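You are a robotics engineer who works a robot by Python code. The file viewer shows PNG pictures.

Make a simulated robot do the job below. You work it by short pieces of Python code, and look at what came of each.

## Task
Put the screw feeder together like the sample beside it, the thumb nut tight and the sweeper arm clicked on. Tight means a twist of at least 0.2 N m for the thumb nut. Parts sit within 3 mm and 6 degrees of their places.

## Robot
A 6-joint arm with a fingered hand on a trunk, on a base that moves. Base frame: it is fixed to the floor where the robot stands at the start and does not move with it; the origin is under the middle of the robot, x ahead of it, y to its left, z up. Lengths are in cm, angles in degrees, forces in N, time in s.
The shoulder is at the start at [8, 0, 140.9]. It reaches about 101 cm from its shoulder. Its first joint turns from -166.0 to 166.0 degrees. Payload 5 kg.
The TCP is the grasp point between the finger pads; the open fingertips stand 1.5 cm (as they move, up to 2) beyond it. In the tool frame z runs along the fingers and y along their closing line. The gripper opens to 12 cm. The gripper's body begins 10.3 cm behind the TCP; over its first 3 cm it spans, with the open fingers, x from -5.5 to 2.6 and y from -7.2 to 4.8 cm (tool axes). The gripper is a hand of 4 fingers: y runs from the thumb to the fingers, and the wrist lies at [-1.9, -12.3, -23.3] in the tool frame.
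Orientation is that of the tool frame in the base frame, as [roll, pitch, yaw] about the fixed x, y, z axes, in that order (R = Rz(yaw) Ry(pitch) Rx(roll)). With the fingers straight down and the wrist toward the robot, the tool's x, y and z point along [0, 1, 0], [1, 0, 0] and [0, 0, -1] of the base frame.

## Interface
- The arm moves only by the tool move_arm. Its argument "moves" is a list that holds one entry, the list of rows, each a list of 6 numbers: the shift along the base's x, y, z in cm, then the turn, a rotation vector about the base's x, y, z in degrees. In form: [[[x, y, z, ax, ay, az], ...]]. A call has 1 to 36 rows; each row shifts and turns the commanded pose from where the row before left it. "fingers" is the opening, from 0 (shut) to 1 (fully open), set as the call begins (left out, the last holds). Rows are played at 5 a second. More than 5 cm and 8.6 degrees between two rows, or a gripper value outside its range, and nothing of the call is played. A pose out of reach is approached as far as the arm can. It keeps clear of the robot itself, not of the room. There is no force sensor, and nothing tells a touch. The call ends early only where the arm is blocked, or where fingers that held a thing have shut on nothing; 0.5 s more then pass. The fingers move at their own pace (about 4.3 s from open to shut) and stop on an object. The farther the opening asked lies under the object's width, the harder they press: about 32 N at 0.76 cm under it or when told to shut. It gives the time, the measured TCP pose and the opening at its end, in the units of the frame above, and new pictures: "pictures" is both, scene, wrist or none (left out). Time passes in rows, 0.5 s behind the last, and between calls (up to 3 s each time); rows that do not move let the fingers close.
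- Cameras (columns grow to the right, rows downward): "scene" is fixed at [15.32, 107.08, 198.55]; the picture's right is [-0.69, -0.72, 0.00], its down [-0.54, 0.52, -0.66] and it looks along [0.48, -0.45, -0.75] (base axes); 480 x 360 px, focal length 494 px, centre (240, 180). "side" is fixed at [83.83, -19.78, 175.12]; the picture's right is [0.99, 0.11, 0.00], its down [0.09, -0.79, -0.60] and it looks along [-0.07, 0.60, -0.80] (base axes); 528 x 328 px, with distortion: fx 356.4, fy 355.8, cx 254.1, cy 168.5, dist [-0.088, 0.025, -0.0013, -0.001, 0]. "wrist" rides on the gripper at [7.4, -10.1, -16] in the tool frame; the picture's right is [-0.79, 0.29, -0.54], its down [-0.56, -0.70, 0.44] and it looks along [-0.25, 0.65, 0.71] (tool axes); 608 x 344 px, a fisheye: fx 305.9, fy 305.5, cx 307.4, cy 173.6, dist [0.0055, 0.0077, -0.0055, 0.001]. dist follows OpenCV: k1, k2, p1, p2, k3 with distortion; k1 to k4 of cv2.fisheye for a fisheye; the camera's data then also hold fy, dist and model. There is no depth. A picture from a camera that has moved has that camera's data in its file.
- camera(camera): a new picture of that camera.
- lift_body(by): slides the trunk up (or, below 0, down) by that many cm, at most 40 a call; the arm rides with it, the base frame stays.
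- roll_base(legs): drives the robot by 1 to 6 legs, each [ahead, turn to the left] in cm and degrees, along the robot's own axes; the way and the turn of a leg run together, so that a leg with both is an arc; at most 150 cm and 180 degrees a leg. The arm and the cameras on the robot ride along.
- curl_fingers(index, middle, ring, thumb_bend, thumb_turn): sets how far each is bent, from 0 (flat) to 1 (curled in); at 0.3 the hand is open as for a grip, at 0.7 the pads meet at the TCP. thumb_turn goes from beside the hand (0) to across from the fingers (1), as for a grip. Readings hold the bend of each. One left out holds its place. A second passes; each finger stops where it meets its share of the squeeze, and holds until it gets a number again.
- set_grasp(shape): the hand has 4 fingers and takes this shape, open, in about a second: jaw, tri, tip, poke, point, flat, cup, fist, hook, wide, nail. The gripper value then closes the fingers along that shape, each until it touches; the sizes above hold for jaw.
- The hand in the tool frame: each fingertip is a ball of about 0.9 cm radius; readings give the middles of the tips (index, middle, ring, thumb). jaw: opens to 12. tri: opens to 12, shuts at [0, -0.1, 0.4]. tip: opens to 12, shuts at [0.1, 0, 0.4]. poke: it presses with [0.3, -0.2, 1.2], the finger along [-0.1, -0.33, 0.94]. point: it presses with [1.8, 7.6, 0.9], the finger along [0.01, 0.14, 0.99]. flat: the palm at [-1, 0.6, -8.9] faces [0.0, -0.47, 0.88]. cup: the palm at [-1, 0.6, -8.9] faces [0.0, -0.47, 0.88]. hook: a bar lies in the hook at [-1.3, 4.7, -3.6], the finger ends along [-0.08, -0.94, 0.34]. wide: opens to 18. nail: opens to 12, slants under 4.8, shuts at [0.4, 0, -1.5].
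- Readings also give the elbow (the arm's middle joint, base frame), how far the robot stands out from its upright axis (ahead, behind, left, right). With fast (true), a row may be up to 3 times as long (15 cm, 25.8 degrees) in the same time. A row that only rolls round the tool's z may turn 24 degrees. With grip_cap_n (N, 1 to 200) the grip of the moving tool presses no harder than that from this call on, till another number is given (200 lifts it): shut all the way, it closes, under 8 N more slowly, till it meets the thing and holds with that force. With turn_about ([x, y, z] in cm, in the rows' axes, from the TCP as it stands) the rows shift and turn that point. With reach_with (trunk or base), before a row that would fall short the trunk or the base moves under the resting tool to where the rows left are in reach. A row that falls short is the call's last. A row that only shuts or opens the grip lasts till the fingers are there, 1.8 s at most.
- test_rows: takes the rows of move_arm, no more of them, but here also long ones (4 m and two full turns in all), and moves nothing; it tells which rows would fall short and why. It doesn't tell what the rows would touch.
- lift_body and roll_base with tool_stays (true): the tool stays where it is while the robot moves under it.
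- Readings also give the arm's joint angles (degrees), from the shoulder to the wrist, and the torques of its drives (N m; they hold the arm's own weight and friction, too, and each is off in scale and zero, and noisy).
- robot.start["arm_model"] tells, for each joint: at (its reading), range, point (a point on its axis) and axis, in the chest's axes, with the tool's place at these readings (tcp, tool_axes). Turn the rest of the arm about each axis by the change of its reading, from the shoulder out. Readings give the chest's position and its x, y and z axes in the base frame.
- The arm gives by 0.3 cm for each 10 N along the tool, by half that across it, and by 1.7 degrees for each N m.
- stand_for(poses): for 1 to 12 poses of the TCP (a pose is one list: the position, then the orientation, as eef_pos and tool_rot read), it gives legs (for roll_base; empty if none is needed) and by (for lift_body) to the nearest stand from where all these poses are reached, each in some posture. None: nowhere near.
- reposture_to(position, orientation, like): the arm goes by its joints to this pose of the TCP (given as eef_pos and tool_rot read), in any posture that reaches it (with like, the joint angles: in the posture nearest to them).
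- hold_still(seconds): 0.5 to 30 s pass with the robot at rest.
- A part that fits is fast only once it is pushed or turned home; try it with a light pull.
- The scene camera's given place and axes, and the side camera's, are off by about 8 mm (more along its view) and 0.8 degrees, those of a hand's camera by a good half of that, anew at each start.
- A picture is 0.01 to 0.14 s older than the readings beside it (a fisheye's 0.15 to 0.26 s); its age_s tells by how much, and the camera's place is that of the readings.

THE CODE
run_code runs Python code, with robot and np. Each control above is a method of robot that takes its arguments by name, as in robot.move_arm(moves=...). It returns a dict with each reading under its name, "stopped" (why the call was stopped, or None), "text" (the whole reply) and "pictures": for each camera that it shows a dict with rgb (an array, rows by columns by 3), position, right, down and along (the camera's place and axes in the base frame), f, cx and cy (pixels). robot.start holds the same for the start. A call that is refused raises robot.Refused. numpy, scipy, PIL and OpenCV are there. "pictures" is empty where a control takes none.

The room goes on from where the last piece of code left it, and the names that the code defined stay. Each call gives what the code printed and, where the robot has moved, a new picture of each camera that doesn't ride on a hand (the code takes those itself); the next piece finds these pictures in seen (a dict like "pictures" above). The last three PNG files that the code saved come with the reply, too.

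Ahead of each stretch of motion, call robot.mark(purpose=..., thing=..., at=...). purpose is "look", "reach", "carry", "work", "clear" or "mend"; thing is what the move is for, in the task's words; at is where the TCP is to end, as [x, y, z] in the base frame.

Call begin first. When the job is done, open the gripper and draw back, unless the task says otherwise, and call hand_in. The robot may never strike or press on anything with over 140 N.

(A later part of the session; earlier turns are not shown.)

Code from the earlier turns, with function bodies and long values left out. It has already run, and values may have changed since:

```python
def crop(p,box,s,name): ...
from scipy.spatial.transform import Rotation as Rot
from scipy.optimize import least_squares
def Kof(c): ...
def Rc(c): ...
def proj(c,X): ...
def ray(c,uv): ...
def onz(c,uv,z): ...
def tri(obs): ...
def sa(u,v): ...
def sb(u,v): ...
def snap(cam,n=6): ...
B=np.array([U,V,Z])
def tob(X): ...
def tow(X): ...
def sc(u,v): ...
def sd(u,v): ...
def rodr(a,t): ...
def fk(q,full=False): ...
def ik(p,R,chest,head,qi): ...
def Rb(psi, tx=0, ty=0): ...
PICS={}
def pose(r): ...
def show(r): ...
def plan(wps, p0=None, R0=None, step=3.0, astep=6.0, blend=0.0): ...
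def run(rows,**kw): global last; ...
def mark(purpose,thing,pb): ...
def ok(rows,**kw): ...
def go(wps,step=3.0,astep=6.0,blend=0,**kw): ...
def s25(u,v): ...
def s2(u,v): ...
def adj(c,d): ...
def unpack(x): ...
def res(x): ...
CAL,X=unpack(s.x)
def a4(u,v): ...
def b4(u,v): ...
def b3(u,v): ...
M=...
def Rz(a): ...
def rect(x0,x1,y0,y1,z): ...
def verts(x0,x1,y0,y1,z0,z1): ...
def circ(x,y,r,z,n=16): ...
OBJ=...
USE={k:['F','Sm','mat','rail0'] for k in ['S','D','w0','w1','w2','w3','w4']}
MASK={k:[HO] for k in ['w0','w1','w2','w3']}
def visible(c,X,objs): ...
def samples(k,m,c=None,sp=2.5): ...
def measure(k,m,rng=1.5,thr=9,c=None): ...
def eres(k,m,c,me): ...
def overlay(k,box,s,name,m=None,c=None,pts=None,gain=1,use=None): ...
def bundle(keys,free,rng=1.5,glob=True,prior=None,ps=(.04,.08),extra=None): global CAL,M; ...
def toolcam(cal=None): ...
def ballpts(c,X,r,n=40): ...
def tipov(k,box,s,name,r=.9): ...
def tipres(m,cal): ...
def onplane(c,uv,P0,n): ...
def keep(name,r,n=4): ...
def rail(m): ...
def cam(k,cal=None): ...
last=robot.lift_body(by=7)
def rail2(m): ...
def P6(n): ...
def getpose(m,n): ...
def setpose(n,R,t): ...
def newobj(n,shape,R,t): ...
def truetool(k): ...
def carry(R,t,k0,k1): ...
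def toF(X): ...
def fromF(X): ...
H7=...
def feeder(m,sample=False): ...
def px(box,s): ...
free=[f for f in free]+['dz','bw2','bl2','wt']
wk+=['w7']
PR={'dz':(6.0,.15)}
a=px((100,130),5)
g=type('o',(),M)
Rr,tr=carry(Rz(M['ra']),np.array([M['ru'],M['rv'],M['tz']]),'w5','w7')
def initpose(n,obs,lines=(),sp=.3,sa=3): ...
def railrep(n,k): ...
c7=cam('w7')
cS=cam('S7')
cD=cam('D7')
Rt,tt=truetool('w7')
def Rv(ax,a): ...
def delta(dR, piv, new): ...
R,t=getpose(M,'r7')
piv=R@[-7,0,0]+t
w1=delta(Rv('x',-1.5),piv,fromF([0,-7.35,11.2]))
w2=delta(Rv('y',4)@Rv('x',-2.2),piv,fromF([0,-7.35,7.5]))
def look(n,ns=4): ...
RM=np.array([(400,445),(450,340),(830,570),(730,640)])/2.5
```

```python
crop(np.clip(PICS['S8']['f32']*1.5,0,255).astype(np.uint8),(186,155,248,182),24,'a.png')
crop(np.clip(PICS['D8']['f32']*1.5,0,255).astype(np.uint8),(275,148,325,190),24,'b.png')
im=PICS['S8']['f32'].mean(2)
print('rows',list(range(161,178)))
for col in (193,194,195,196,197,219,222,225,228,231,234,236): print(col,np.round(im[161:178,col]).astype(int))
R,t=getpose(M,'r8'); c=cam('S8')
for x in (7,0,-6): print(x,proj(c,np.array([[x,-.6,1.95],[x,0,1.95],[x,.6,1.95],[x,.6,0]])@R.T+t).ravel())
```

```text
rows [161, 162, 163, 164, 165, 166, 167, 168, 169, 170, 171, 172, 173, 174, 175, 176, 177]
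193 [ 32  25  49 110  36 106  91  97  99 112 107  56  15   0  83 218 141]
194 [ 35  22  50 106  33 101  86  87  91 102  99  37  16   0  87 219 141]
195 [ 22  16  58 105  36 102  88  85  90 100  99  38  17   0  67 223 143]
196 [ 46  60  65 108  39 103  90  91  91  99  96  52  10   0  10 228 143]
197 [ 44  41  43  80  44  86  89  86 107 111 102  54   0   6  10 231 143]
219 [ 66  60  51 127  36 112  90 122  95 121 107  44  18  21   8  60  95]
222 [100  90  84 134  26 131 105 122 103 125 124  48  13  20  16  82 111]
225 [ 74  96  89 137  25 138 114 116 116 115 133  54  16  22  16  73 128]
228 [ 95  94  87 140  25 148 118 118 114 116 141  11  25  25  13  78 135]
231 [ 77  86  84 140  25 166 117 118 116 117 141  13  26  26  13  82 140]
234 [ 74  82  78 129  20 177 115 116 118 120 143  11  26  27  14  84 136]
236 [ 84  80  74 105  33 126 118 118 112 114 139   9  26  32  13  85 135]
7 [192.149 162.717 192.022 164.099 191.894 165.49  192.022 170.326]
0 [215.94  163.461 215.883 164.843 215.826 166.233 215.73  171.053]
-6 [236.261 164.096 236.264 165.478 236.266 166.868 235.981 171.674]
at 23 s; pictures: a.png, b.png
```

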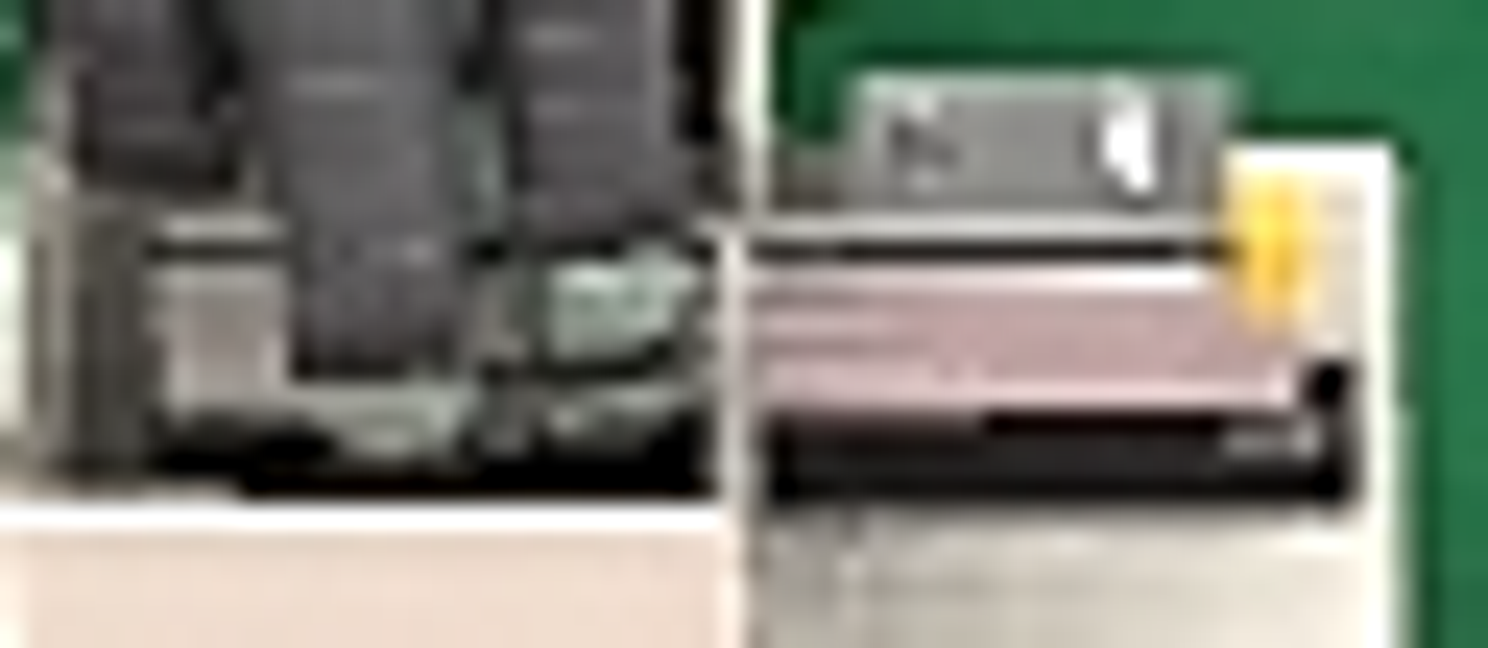

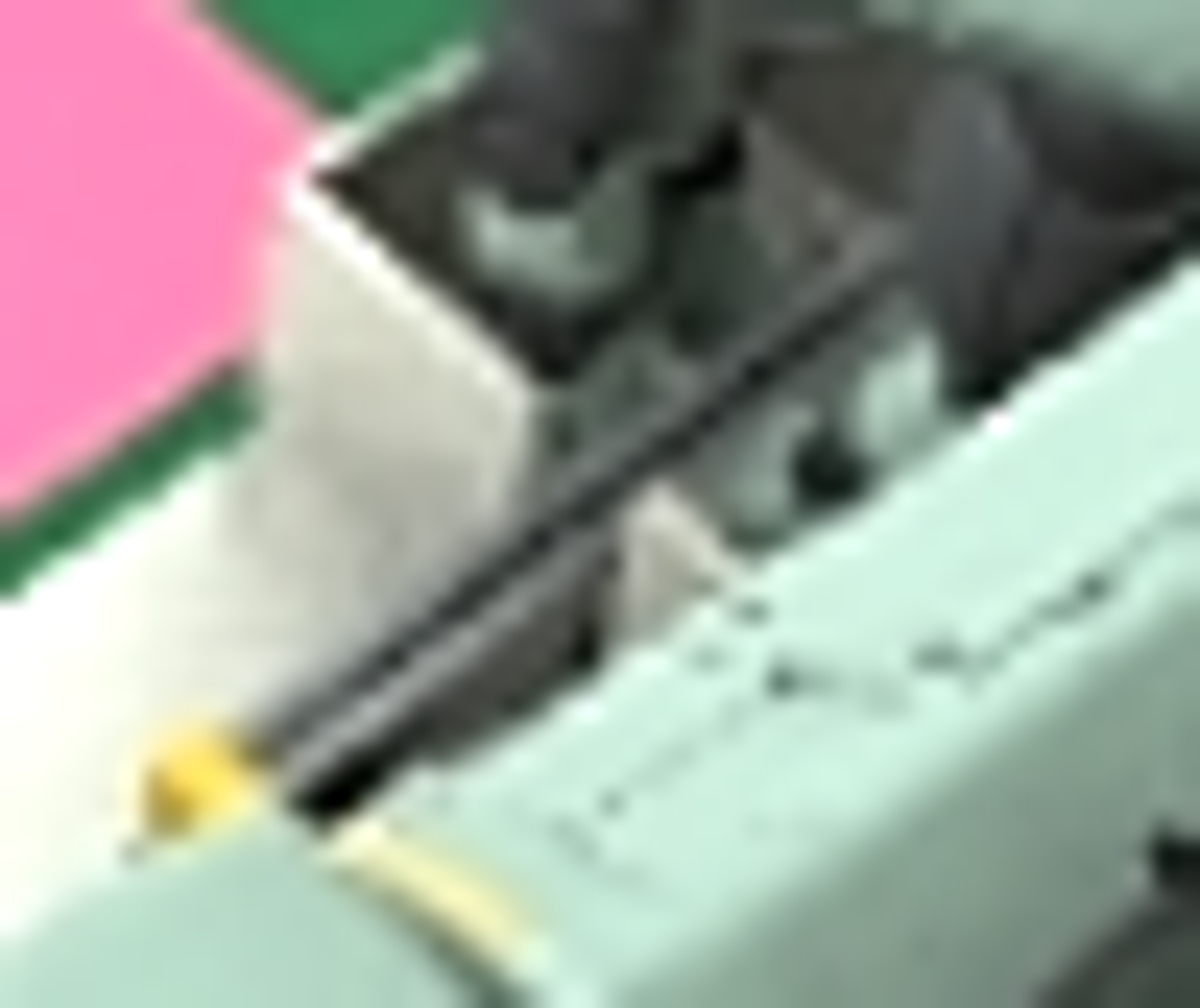

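```python
im=PICS['S']['f32'].mean(2); c=cam('S')
print('    ',np.arange(156,180))
for col in (194,198,206,212,220,224,228,232,236,238): print(col,np.round(im[156:180,col]).astype(int))
g=type('o',(),M)
for y in (6,-1,-7):
    print(y,{n:np.round(proj(c,fromF(X))[0],2).tolist() for n,X in dict(blkR=(g.kx1,y,g.kz),blkL=(g.kx0,y,g.kz),chR=(g.cw,y,g.cz),floorR=(g.cw-g.ct,y,g.dz),topLin=(-g.cw+g.ct,y,g.cz),botL=(-g.cw,y,g.dz),rimin=(-5.2,y,g.hh),rimout=(-5.5,y,g.hh)).items()})
im=PICS['S7']['f32']
print('    ',np.arange(150,163))
for col in range(217,241,2): print(col,np.round(im[150:163,col].mean(1)).astype(int),np.round(im[158:163,col,0]-im[158:163,col,1]).astype(int))
```

```text
[156 157 158 159 160 161 162 163 164 165 166 167 168 169 170 171 172 173 174 175 176 177 178 179]
194 [ 90  90  79  80  76 106 110 100 106 103 109 113 126  78   6   1 141 107   7  82 217 136 143 145]
198 [ 95  89  80  80  76  85  88  86  89  89  90  94 104  67  12   0 121 124  19   9 234 136 141 144]
206 [ 98  93  88  85  82  70  67  70  71  74  82  77  80  71   2 115  94  90  18  10 233 137 141 144]
212 [ 91  74  73  69  78  69  67  72  65  74  72  69  77  64  10   0 119 114   5  10 237 137 144 145]
220 [ 45  41  37  33  32  65  61  57  56  58  65  61  65  53  21   0 127 127  16   4  84 100 103 104]
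224 [ 42  31 128 129 102  96 111 114 118  84  42  50  51  57  25   0 132 130  15   4  79 128 137 123]
228 [ 51  38 122 109 110 111 111 110 118  88  44  53  54  43  26   0 131 132  17   2  89 151 152 144]
232 [ 51  41 132 143 213 207 119 104 117  96  41  52  52  53  32   0 128 146  19   2  93 148 154 155]
236 [ 55  47 112 113 107 105 102 102 105  91  26  35  38  41  30   0 121 137  22   2  94 148 159 160]
238 [ 56  54  50  47  36 176 162 144 152 142 144 143 140 143  22   0 122 143  22   2  97 159 158 161]
6 {'blkR': [195.83, 157.84], 'blkL': [195.25, 165.05], 'chR': [195.46, 169.08], 'floorR': [195.52, 171.43], 'topLin': [195.13, 173.34], 'botL': [195.19, 175.7], 'rimin': [193.3, 175.2], 'rimout': [193.23, 175.99]}
-1 {'blkR': [219.0, 157.97], 'blkL': [218.73, 165.18], 'chR': [218.81, 169.2], 'floorR': [218.82, 171.55], 'topLin': [218.65, 173.47], 'botL': [218.67, 175.83], 'rimin': [217.85, 175.33], 'rimout': [217.82, 176.12]}
-7 {'blkR': [238.84, 158.08], 'blkL': [238.83, 165.29], 'chR': [238.8, 169.31], 'floorR': [238.78, 171.66], 'topLin': [238.8, 173.58], 'botL': [238.78, 175.94], 'rimin': [238.89, 175.44], 'rimout': [238.89, 176.23]}
     [150 151 152 153 154 155 156 157 158 159 160 161 162]
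217 [186 191 138  44 115 129  94  99  98 101 104 108 112] [32 28 19  8  4]
219 [ 79  24 112  88  96 101  99 100  97 102  74  45  46] [35 33 24 11  4]
221 [135  11  93 108  97 106 101 104  96 105  88  70  76] [38 36 27 13  4]
223 [ 33  38 100 120  95 103 103 104 104 105  96  58  80] [38 37 27 12  3]
225 [ 45  40  72 130  98 164 102 106 102 107  99  86  93] [37 35 26 11  2]
227 [ 43  42  54 115  97 139  99 106 107 107 105  90  92] [38 36 26 11  2]
229 [ 43  42  57 102  55 136 101 106 101 108 100  92  93] [43 41 31 14  4]
231 [ 42  45  59 100  43 130  99 105 100 106  98  82  84] [46 43 32 14  3]
233 [ 42  39  55 115  44 116  99 101 103 105  92 226 173] [43 41 30 14  3]
235 [ 46  44  55 130  18 110 101 123 100 103 101  92  91] [40 40 32 16  4]
237 [ 48  45  36 111  47 104  97  94  96 140  88 130 134] [40 38 31 17  6]
239 [ 39 109 162 152 132 119 124 206  80 172  79 154 159] [38 34 28 17  8]
at 23 s; pictures: none, as the robot has not moved
```

```python
def truetool(k,cal=None):
    c=cam(k,cal); tc=toolcam(cal); R=Rc(c).T@Rc(tc); return R,c['position']-R@tc['position']
def heldpose(m,n,k):
    Rt,tt=truetool('w'+k[1:],m.get('cal')); R,t=getpose(m,n); return Rt@FLIP@R, tt+Rt@FLIP@t
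FLIP=np.diag([-1.,1,-1])
def newheld(n,shape,R,t,k):
    Rt,tt=truetool(k); setpose(n,FLIP@Rt.T@R,FLIP@Rt.T@(t-tt)); OBJ[n]=lambda m,k,n=n,shape=shape: heldpose(m,n,k)+shape(m)
newheld('rh_',rail2,*getpose(M,'r7'),'w7')
USE['w7']=['F','mat','rh_']; USE['w8']=['F','mat','rh_']; wk+=['w8']
def lineres(c,R,t,A,Bq,uv):
    nn=np.cross(R@np.array(A)+t-c['position'],R@np.array(Bq)+t-c['position']); return ray(c,uv)@nn/np.linalg.norm(nn)*c['f']
def ex(m,cal):
    c=cam('S',cal); o=[]; bot=((-7,.6,0),(7,.6,0)); gro=((-7,0,m['rh']),(7,0,m['rh']))
    R,t=heldpose(m,'rh_','w8')
    for L,uv,sg in [(bot,(226.5,171.75),.1),(bot,(194,171.9),.15),(gro,(194,165.08),.15),(gro,(235,164.95),.15)]: o.append(lineres(c,R,t,*L,uv)/sg)
    R,t=heldpose(m,'rh_','w7')
    for L,uv,sg in [(bot,(222,160.25),.2),(gro,(235,154.0),.2)]: o.append(lineres(c,R,t,*L,uv)/sg)
    return np.r_[tipres(m,cal),o]
for i in range(2): bundle(['S','D']+wk,free+P6('rh_'),1.5,extra=ex,ps=(.08,.12),prior=PR)
def railrep(n,k):
    R,t=heldpose(M,n,k); print('bottom centre line in feeder: front',toF(R@[-M['rl']+.02,0,0]+t),'mid',toF(t),'back',toF(R@[14.02-M['rl'],0,0]+t),'up',R[:,2])
    print('true tcp',truetool(k)[1],'read',tob(PICS[k]['tp']))
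railrep('rh_','w8')
overlay('w8',(100,110,360,344),5,'a.png',gain=1.3); overlay('S8',(175,130,255,205),12,'b.png',use=['rh_']); overlay('D8',(255,130,335,210),12,'c.png',use=['rh_'])
```

```text
tz=81.921(0.085) fu=35.428(0.039) fv=94.486(0.053) fa=-0.041(0.108) su=10.399(0.060) sv=112.129(0.080) sa=-0.162(0.151) bw=5.542(0.010) bl=8.552(0.034) dh=5.844(0.027) hh=10.986(0.032) hy=-0.508(0.031) cw=1.034(0.008) cy0=-7.982(0.033) cy1=6.971(0.040) cz=6.713(0.030) ct=0.355(0.011) kx0=1.394(0.017) kx1=4.337(0.016) ky0=-6.420(0.032) ky1=-1.614(0.031) kz=8.156(0.039) mu=13.861(0.052) mv=91.445(0.060) ma=0.051(0.117) mw=12.131(0.024) ml=10.589(0.020) ru=53.792(0.124) rv=81.926(0.058) ra=0.042(0.156) rl=7.052(0.114) rw=0.621(0.005) rh=2.064(0.031) yl=0.808(0.017) yh=2.673(0.043) yw=0.605(0.015) yb=1.344(0.073) dz=6.039(0.032) bw2=5.504(0.011) bl2=8.536(0.030) wt=0.315(0.007) rh_x=-2.668(0.118) rh_y=-0.119(0.040) rh_z=-1.949(0.077) rh_a=-1.936(0.538) rh_b=-2.425(0.222) rh_c=1.053(0.191)
he [ 0.147  0.093  0.17  -0.284  0.047  0.03 ] [0.039 0.044 0.074 0.072 0.075 0.09 ] 
S [-0.125  0.129 -0.518 -0.284  0.364 -0.397]  n 458 med 0.22
D [ 0.288  0.033 -0.313 -0.157  0.207  0.134]  n 415 med 0.16
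w0 [-0.009  0.007  0.025 -0.059 -0.086 -0.027]  n 227 med 0.15
w1 [-0.033  0.093 -0.024 -0.141 -0.038 -0.088]  n 162 med 0.09
w2 [ 0.002 -0.045  0.012  0.025  0.017  0.036]  n 182 med 0.08
w3 [ 0.013 -0.026  0.075 -0.015  0.084  0.037]  n 792 med 0.11
w4 [ 0.018 -0.058 -0.105 -0.005 -0.061  0.183]  n 616 med 0.17
w5 [ 0.014  0.007  0.009 -0.091  0.008 -0.069]  n 275 med 0.11
w7 [-0.092  0.    -0.002  0.092 -0.069 -0.033]  n 876 med 0.11
w8 [ 0.07   0.03  -0.004  0.16   0.138 -0.028]  n 739 med 0.13
tz=81.921(0.085) fu=35.432(0.039) fv=94.484(0.053) fa=-0.035(0.108) su=10.403(0.060) sv=112.129(0.080) sa=-0.165(0.151) bw=5.541(0.010) bl=8.549(0.034) dh=5.852(0.027) hh=10.991(0.032) hy=-0.510(0.031) cw=1.034(0.008) cy0=-7.982(0.033) cy1=6.968(0.040) cz=6.719(0.030) ct=0.354(0.011) kx0=1.394(0.017) kx1=4.336(0.016) ky0=-6.421(0.032) ky1=-1.616(0.031) kz=8.162(0.039) mu=13.864(0.052) mv=91.443(0.060) ma=0.049(0.117) mw=12.131(0.024) ml=10.589(0.020) ru=53.791(0.123) rv=81.927(0.058) ra=0.026(0.158) rl=7.056(0.113) rw=0.621(0.005) rh=2.064(0.032) yl=0.809(0.017) yh=2.672(0.043) yw=0.604(0.015) yb=1.491(0.422) dz=6.044(0.032) bw2=5.503(0.011) bl2=8.535(0.031) wt=0.315(0.007) rh_x=-2.662(0.118) rh_y=-0.119(0.040) rh_z=-1.946(0.077) rh_a=-1.901(0.541) rh_b=-2.420(0.222) rh_c=1.074(0.191)
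he [ 0.144  0.092  0.172 -0.286  0.053  0.027] [0.039 0.044 0.074 0.072 0.075 0.09 ] 
S [-0.111  0.133 -0.523 -0.279  0.359 -0.4  ]  n 457 med 0.21
D [ 0.276  0.034 -0.314 -0.158  0.213  0.128]  n 415 med 0.16
w0 [-0.009  0.008  0.025 -0.059 -0.085 -0.026]  n 228 med 0.15
w1 [-0.032  0.093 -0.024 -0.143 -0.036 -0.086]  n 162 med 0.09
w2 [ 0.003 -0.046  0.011  0.024  0.018  0.037]  n 182 med 0.08
w3 [ 0.019 -0.022  0.074 -0.01   0.077  0.037]  n 791 med 0.11
w4 [ 0.02  -0.06  -0.108 -0.007 -0.062  0.183]  n 618 med 0.17
w5 [-0.002  0.005  0.024 -0.085  0.025 -0.074]  n 257 med 0.10
w7 [-0.091 -0.001 -0.006  0.091 -0.075 -0.034]  n 875 med 0.10
w8 [ 0.072  0.027 -0.009  0.157  0.132 -0.028]  n 737 med 0.13
bottom centre line in feeder: front [-0.115 -7.231  7.49 ] mid [-0.261 -0.197  7.587] back [-0.405  6.765  7.683] up [ 0.107 -0.012  0.994]
true tcp [35.309 97.008 91.371] read [35.329 96.859 91.27 ]
at 23 s; pictures: a.png, b.png, c.png
```

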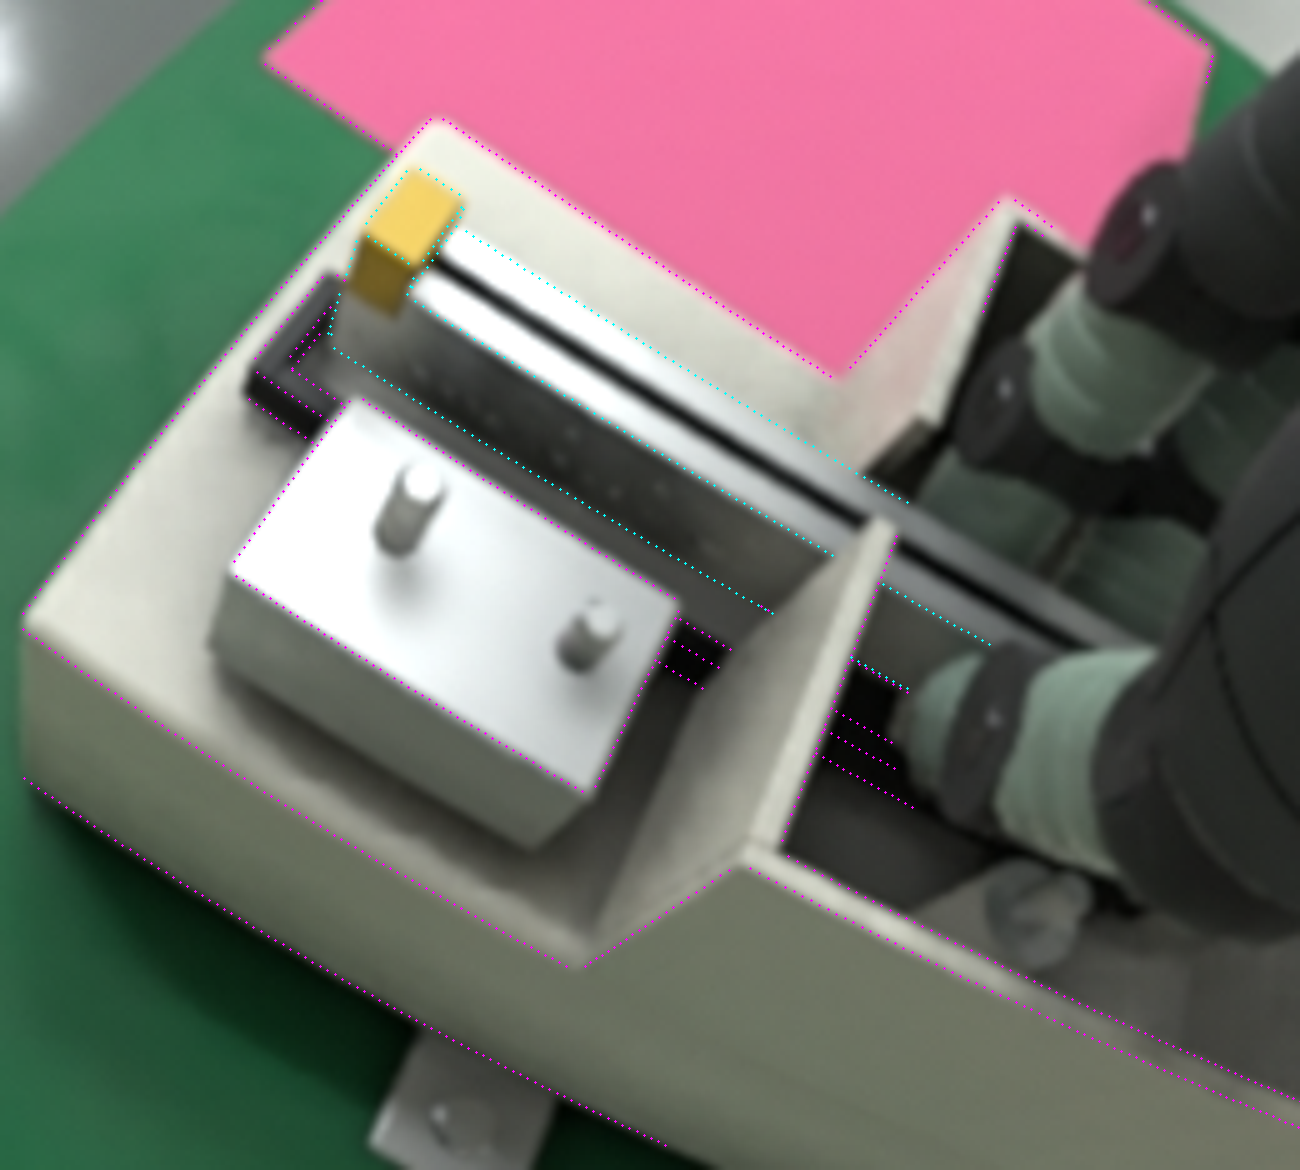

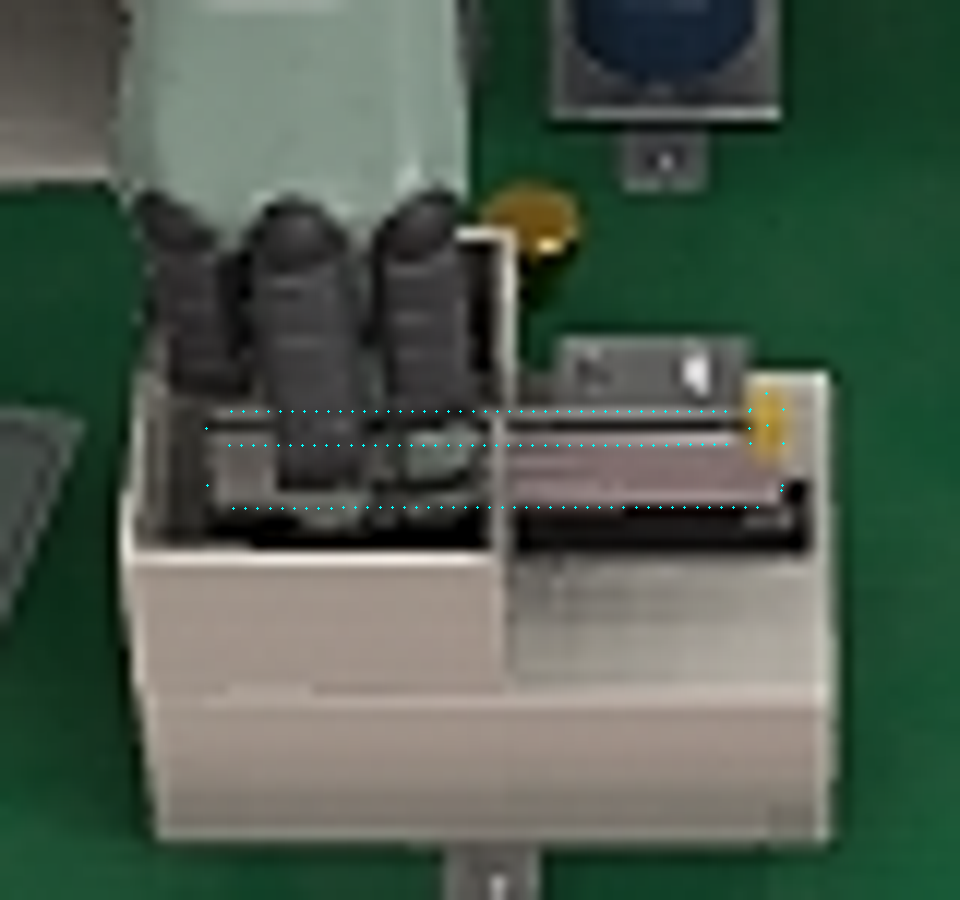

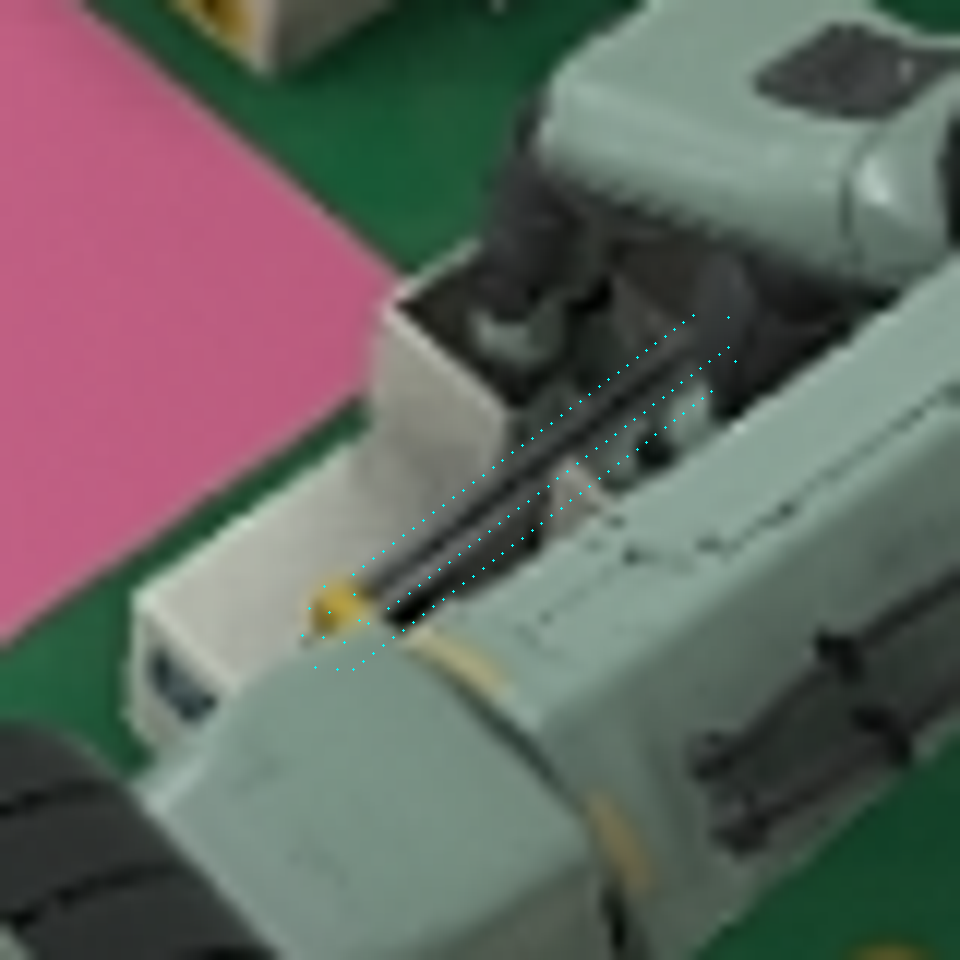

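```python
M['yb']=1.35
R,t=heldpose(M,'rh_','w8'); piv=R@[-M['rl']+.02,0,0]+t
r=go([delta(Rv('z',-1.19)@Rv('y',-1.5),piv,fromF([0,-7.47,7.0]))],step=0.4,astep=1)
def loc(n,held,hm):
    look(n); k='w%s'%n; MASK[k]=[H7]+hm
    for rg in (2.5,1.25): bundle([k],[],rg,glob=False,ps=(.08,.15))
    MASK[k]=[H7]; USE[k]=USE[k]+[held]
loc(9,'rh_',[RM]); railrep('rh_','w9')
overlay('w9',(100,110,360,344),5,'a.png',gain=1.3); overlay('S9',(186,150,248,182),20,'b.png',use=['rh_'],gain=1.4)
im=PICS['S9']['f32'].mean(2); print('   ',np.arange(161,178))
for col in (193,195,197,219,222,225,228,231,234,236): print(col,np.round(im[161:178,col]).astype(int))
R,t=heldpose(M,'rh_','w9'); c=cam('S')
for x in (7,0,-6): print(x,proj(c,np.array([[x,-.6,M['rh']],[x,0,M['rh']],[x,.6,0]])@R.T+t).ravel())
```

```text
every row is in reach
t 24.4 tcp_b [35.649 96.638 90.77 ] psi 179.16 z [-0.115 -0.035 -0.993] w 0.56 stop None
   q [-43.7, 24.1, 0.0, 72.8, 44.0, -98.2, -85.6] tq [-1.31, 28.9, -1.01, 9.86, 1.29, -0.31, 0.14] chest [57.4, -0.07, 147.96]
   tips [[1.03, 1.08, 0.53], [-1.16, 1.25, 0.55], [-3.28, -0.5, -7.85], [0.01, -1.35, 0.38]] [0.68, 0.68, 1.0, 0.67, 1.0]
he [  7.346  -9.88  -16.123] [  35.084  -48.024 -140.56 ]

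w9 [-0.009 -0.002 -0.029  0.212  0.133 -0.084]  n 498 med 0.13

w9 [-0.009 -0.001 -0.029  0.212  0.132 -0.082]  n 505 med 0.12
bottom centre line in feeder: front [ 0.06  -7.564  7.034] mid [ 0.013 -0.528  7.101] back [-0.034  6.435  7.167] up [ 0.086 -0.009  0.996]
true tcp [35.583 96.682 90.876] read [35.649 96.638 90.77 ]
    [161 162 163 164 165 166 167 168 169 170 171 172 173 174 175 176 177]
193 [ 41  25  43  61  56  60  57  62  40   0   0   4  16   0  86 219 141]
195 [ 33  26  22  78  32  88  72  82  80  84  76  42  28   0  94 222 142]
197 [ 39  60  70  96  36  90  70  86  84  75  78  40   0   7  12 235 142]
219 [ 74  68  68  74  86  81  99  96  94  93 101  71  20  20   7  59  95]
222 [102  95  94  81 111  82 103 104  96 105 106  79  14  21  13  78 104]
225 [ 78  99  91  97 101  98 110 106 102 103 110  89  14  23  12  66 123]
228 [ 94  97  92  95 108  98 111 108 101 103 110  92  16  24   9  70 130]
231 [ 82  87  93  94 133  94 127 107 102 105 111  90  16  26  10  76 137]
234 [ 77  83  88  81 148  83 148 103 104 107 110 111  14  28   9  79 127]
236 [ 90  85  85  81 132  84 152  98 104 105 109 107  15  31   8  85 130]
7 [193.314 164.198 193.196 165.571 193.412 172.058]
0 [216.991 164.359 216.943 165.731 216.995 172.21 ]
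-6 [237.25  164.496 237.262 165.867 237.175 172.341]
at 24 s; pictures: scene, side, a.png, b.png
```

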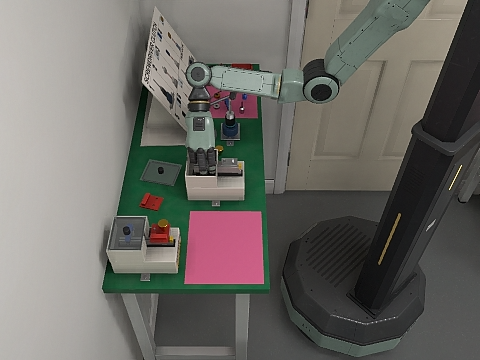

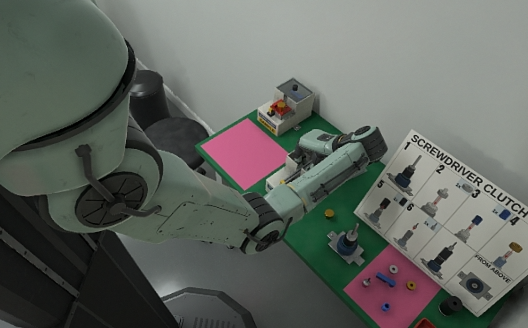

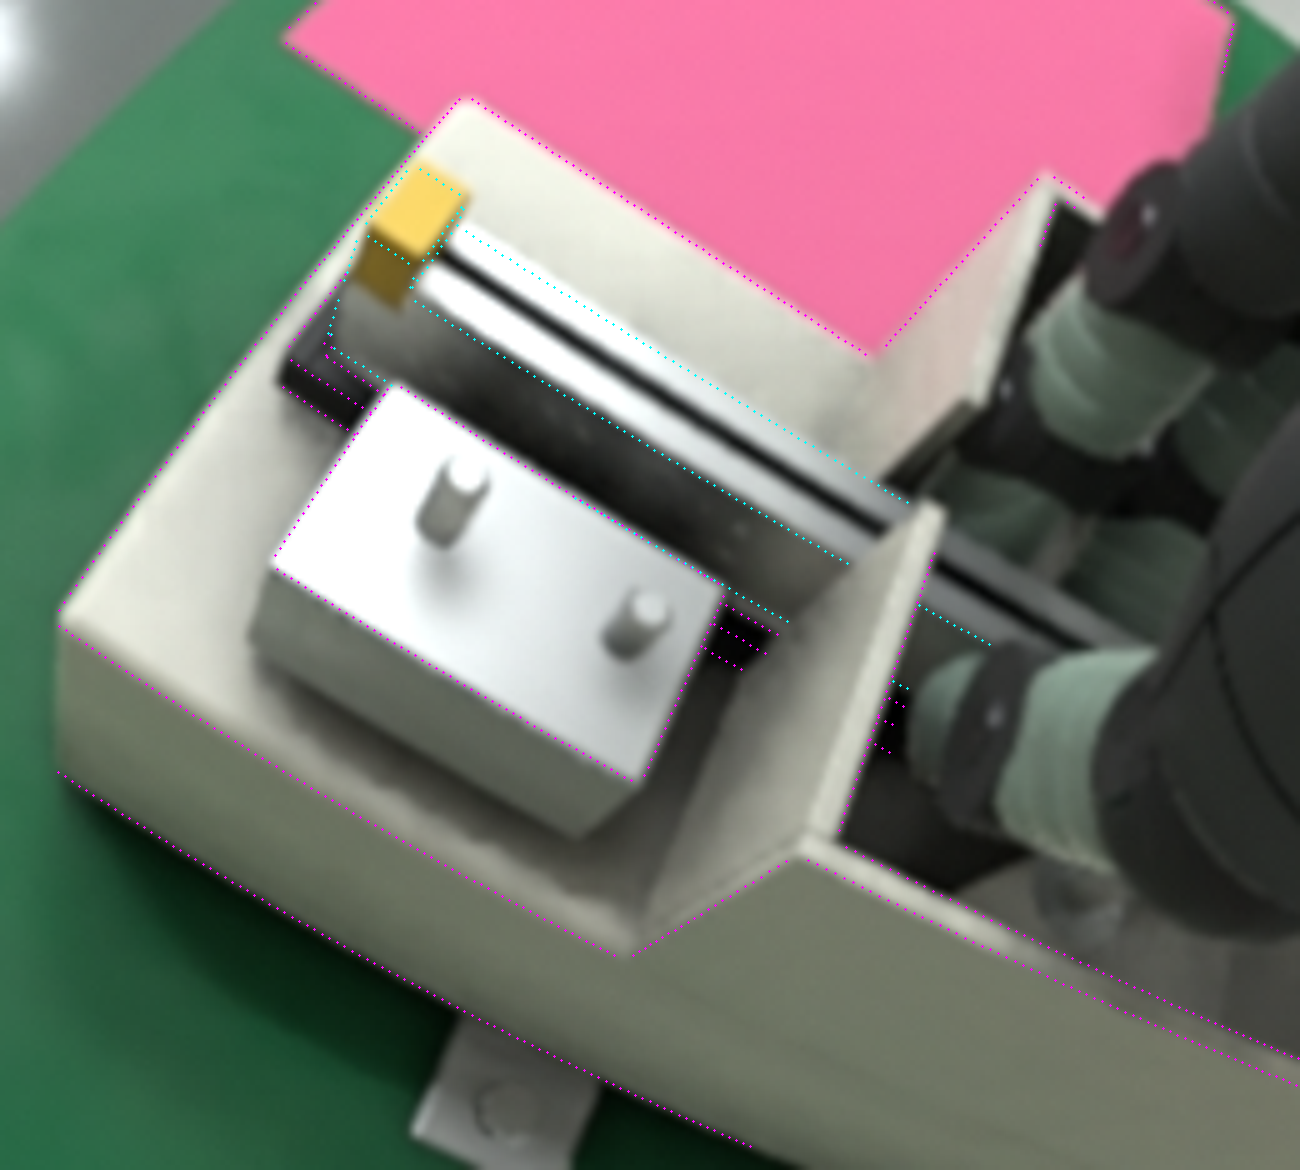

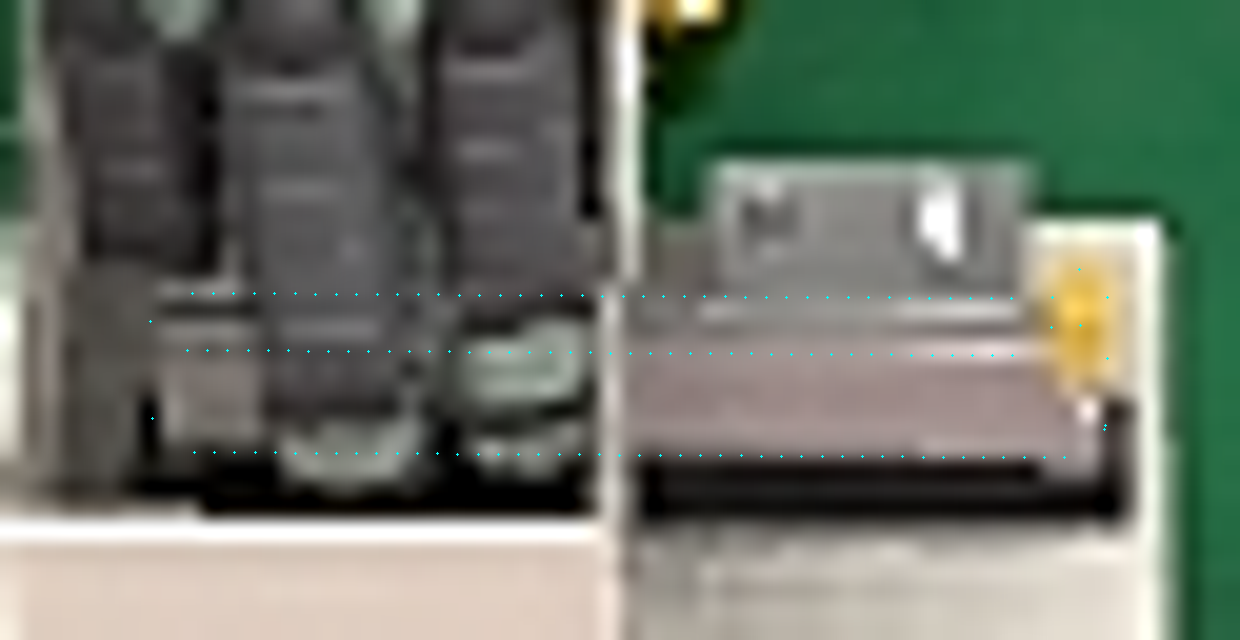

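```python
newheld('r9',rail2,*heldpose(M,'rh_','w9'),'w9'); USE['w9']=['F','mat','r9']
def ex9(m,cal):
    c=cam('S',cal); o=[]; bot=((-7,.6,0),(7,.6,0)); gro=((-7,0,m['rh']),(7,0,m['rh']))
    R,t=heldpose(m,'r9','w9')
    for L,uv,sg in [(bot,(228,172.45),.15),(bot,(196,171.9),.15),(gro,(196,165.15),.15),(gro,(230,165.9),.2)]: o.append(lineres(c,R,t,*L,uv)/sg)
    return np.array(o)
pr={a_:(M[b_],s_) for a_,b_,s_ in zip(P6('r9'),P6('rh_'),(.05,.08,.05,1.5,.5,1))}
for rg in (2.5,1.25): bundle(['w9'],P6('r9'),rg,glob=False,ps=(.08,.15),prior=pr,extra=ex9)
railrep('r9','w9'); print(ex9(M,CAL))
c8,c9=cam('w8'),cam('w9'); a8=px((100,110),5)
print('slot R',toF(onz(c8,a8(889,519),M['tz']+M['hh'])),toF(onz(c9,a8(938,505),M['tz']+M['hh'])),'slot L',toF(onz(c8,a8(930,421),M['tz']+M['hh'])),toF(onz(c9,a8(975,403),M['tz']+M['hh'])))
overlay('w9',(130,130,260,220),10,'a.png',gain=1.5)
crop(np.clip(PICS['w9']['f32']*1.8,0,255).astype(np.uint8),(140,140,220,210),14,'b.png')
```

```text
r9x=-2.658(0.018) r9y=-0.121(0.020) r9z=-1.924(0.023) r9a=-2.943(0.507) r9b=-2.640(0.229) r9c=0.210(0.196)
w9 [-0.011  0.005 -0.03   0.221  0.137 -0.092]  n 694 med 0.13
r9x=-2.649(0.018) r9y=-0.123(0.018) r9z=-1.924(0.023) r9a=-3.032(0.413) r9b=-2.652(0.227) r9c=0.209(0.190)
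w9 [-0.011  0.005 -0.03   0.221  0.137 -0.091]  n 699 med 0.12
bottom centre line in feeder: front [-0.031 -7.548  7.033] mid [ 0.022 -0.512  7.12 ] back [0.076 6.451 7.206] up [ 0.066 -0.013  0.998]
true tcp [35.586 96.684 90.875] read [35.649 96.638 90.77 ]
[-0.455 -0.852  1.352  0.537]
slot R [ 0.811 -0.357 10.991] [ 0.845 -0.343 10.991] slot L [-0.871 -0.325 10.991] [-0.849 -0.332 10.991]
at 24 s; pictures: a.png, b.png
```

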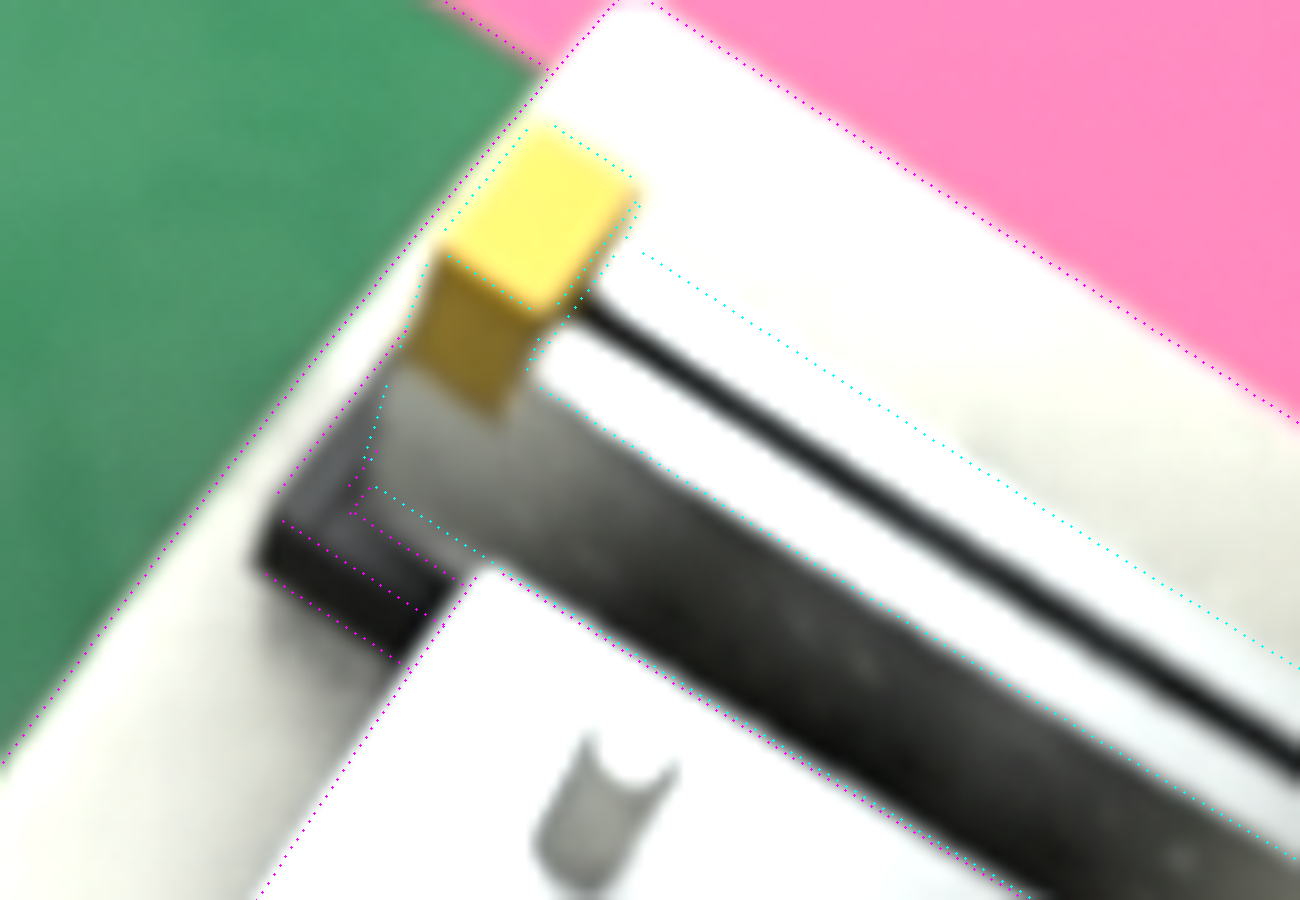

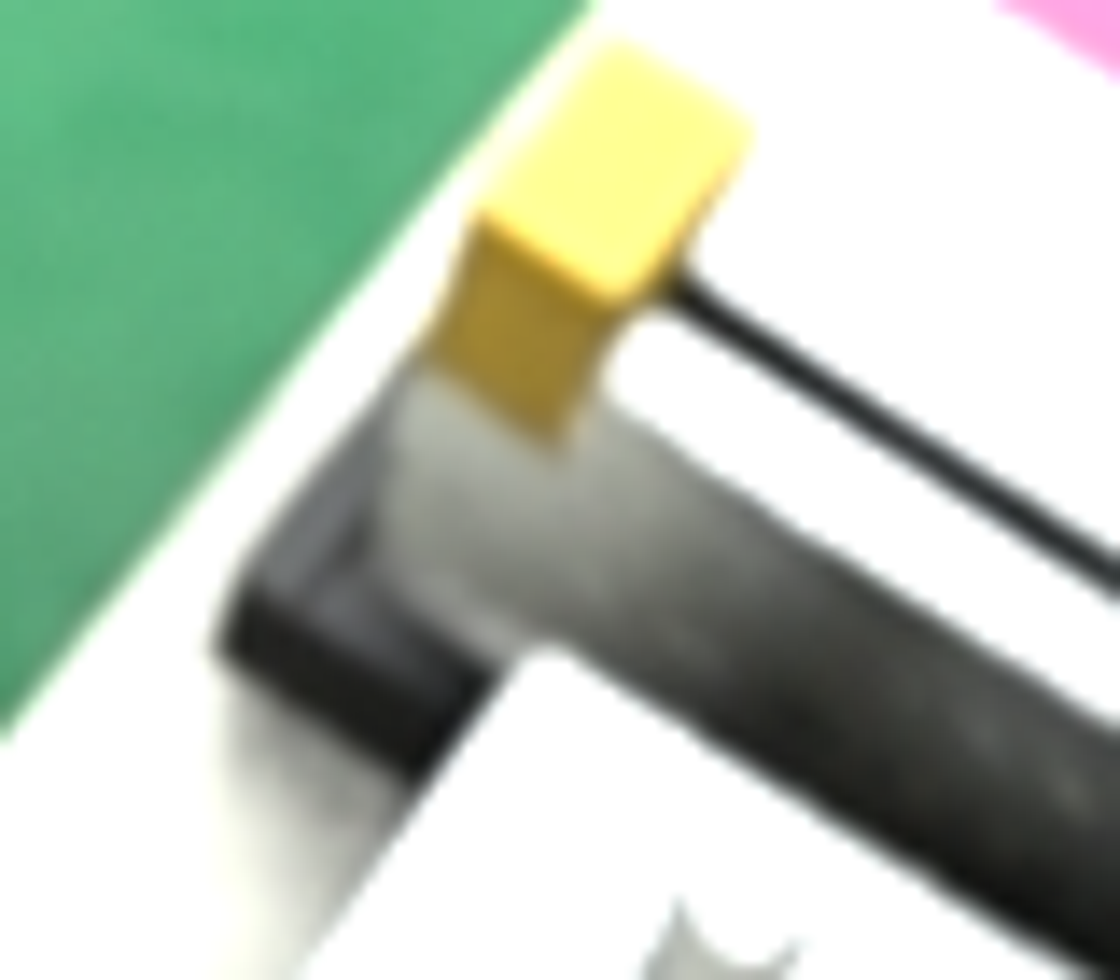

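```python
def shift(d,dR=None,piv=None):
    p_=tob(pose(last)[0]); piv=p_ if piv is None else piv
    return delta(np.eye(3) if dR is None else dR,piv,piv+np.array(d))
r=go([shift([-.05,.05,-.2]),shift([-.06,.06,-.8])],step=0.25,astep=1)
loc(10,'r9',[RM]); railrep('r9','w10')
overlay('w10',(100,110,360,344),5,'a.png',gain=1.3); overlay('S10',(186,150,248,182),20,'b.png',use=['r9'],gain=1.4)
crop(np.clip(PICS['w10']['f32']*1.5,0,255).astype(np.uint8),(140,140,220,210),14,'c.png')
```

```text
every row is in reach
t 25.8 tcp_b [35.46  96.721 90.13 ] psi 179.08 z [-0.115 -0.032 -0.993] w 0.56 stop None
   q [-43.8, 24.3, 0.0, 71.4, 43.9, -97.1, -86.6] tq [-0.45, 26.79, -1.26, 8.87, 0.98, -0.76, 0.08] chest [57.39, -0.09, 147.96]
   tips [[1.03, 1.08, 0.53], [-1.19, 1.19, 0.44], [-3.28, -0.5, -7.85], [0.01, -1.35, 0.38]] [0.68, 0.68, 1.0, 0.67, 1.0]
he [  7.225 -10.142 -16.121] [  34.898  -48.125 -140.516]

w10 [-0.024  0.047  0.008  0.102 -0.023 -0.04 ]  n 523 med 0.12

w10 [-0.024  0.048  0.009  0.103 -0.025 -0.037]  n 519 med 0.12
bottom centre line in feeder: front [-0.122 -7.455  6.269] mid [-0.059 -0.419  6.363] back [0.005 6.544 6.455] up [ 0.064 -0.014  0.998]
true tcp [35.503 96.775 90.12 ] read [35.46  96.721 90.13 ]
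at 26 s; pictures: scene, side, a.png, b.png, c.png
```

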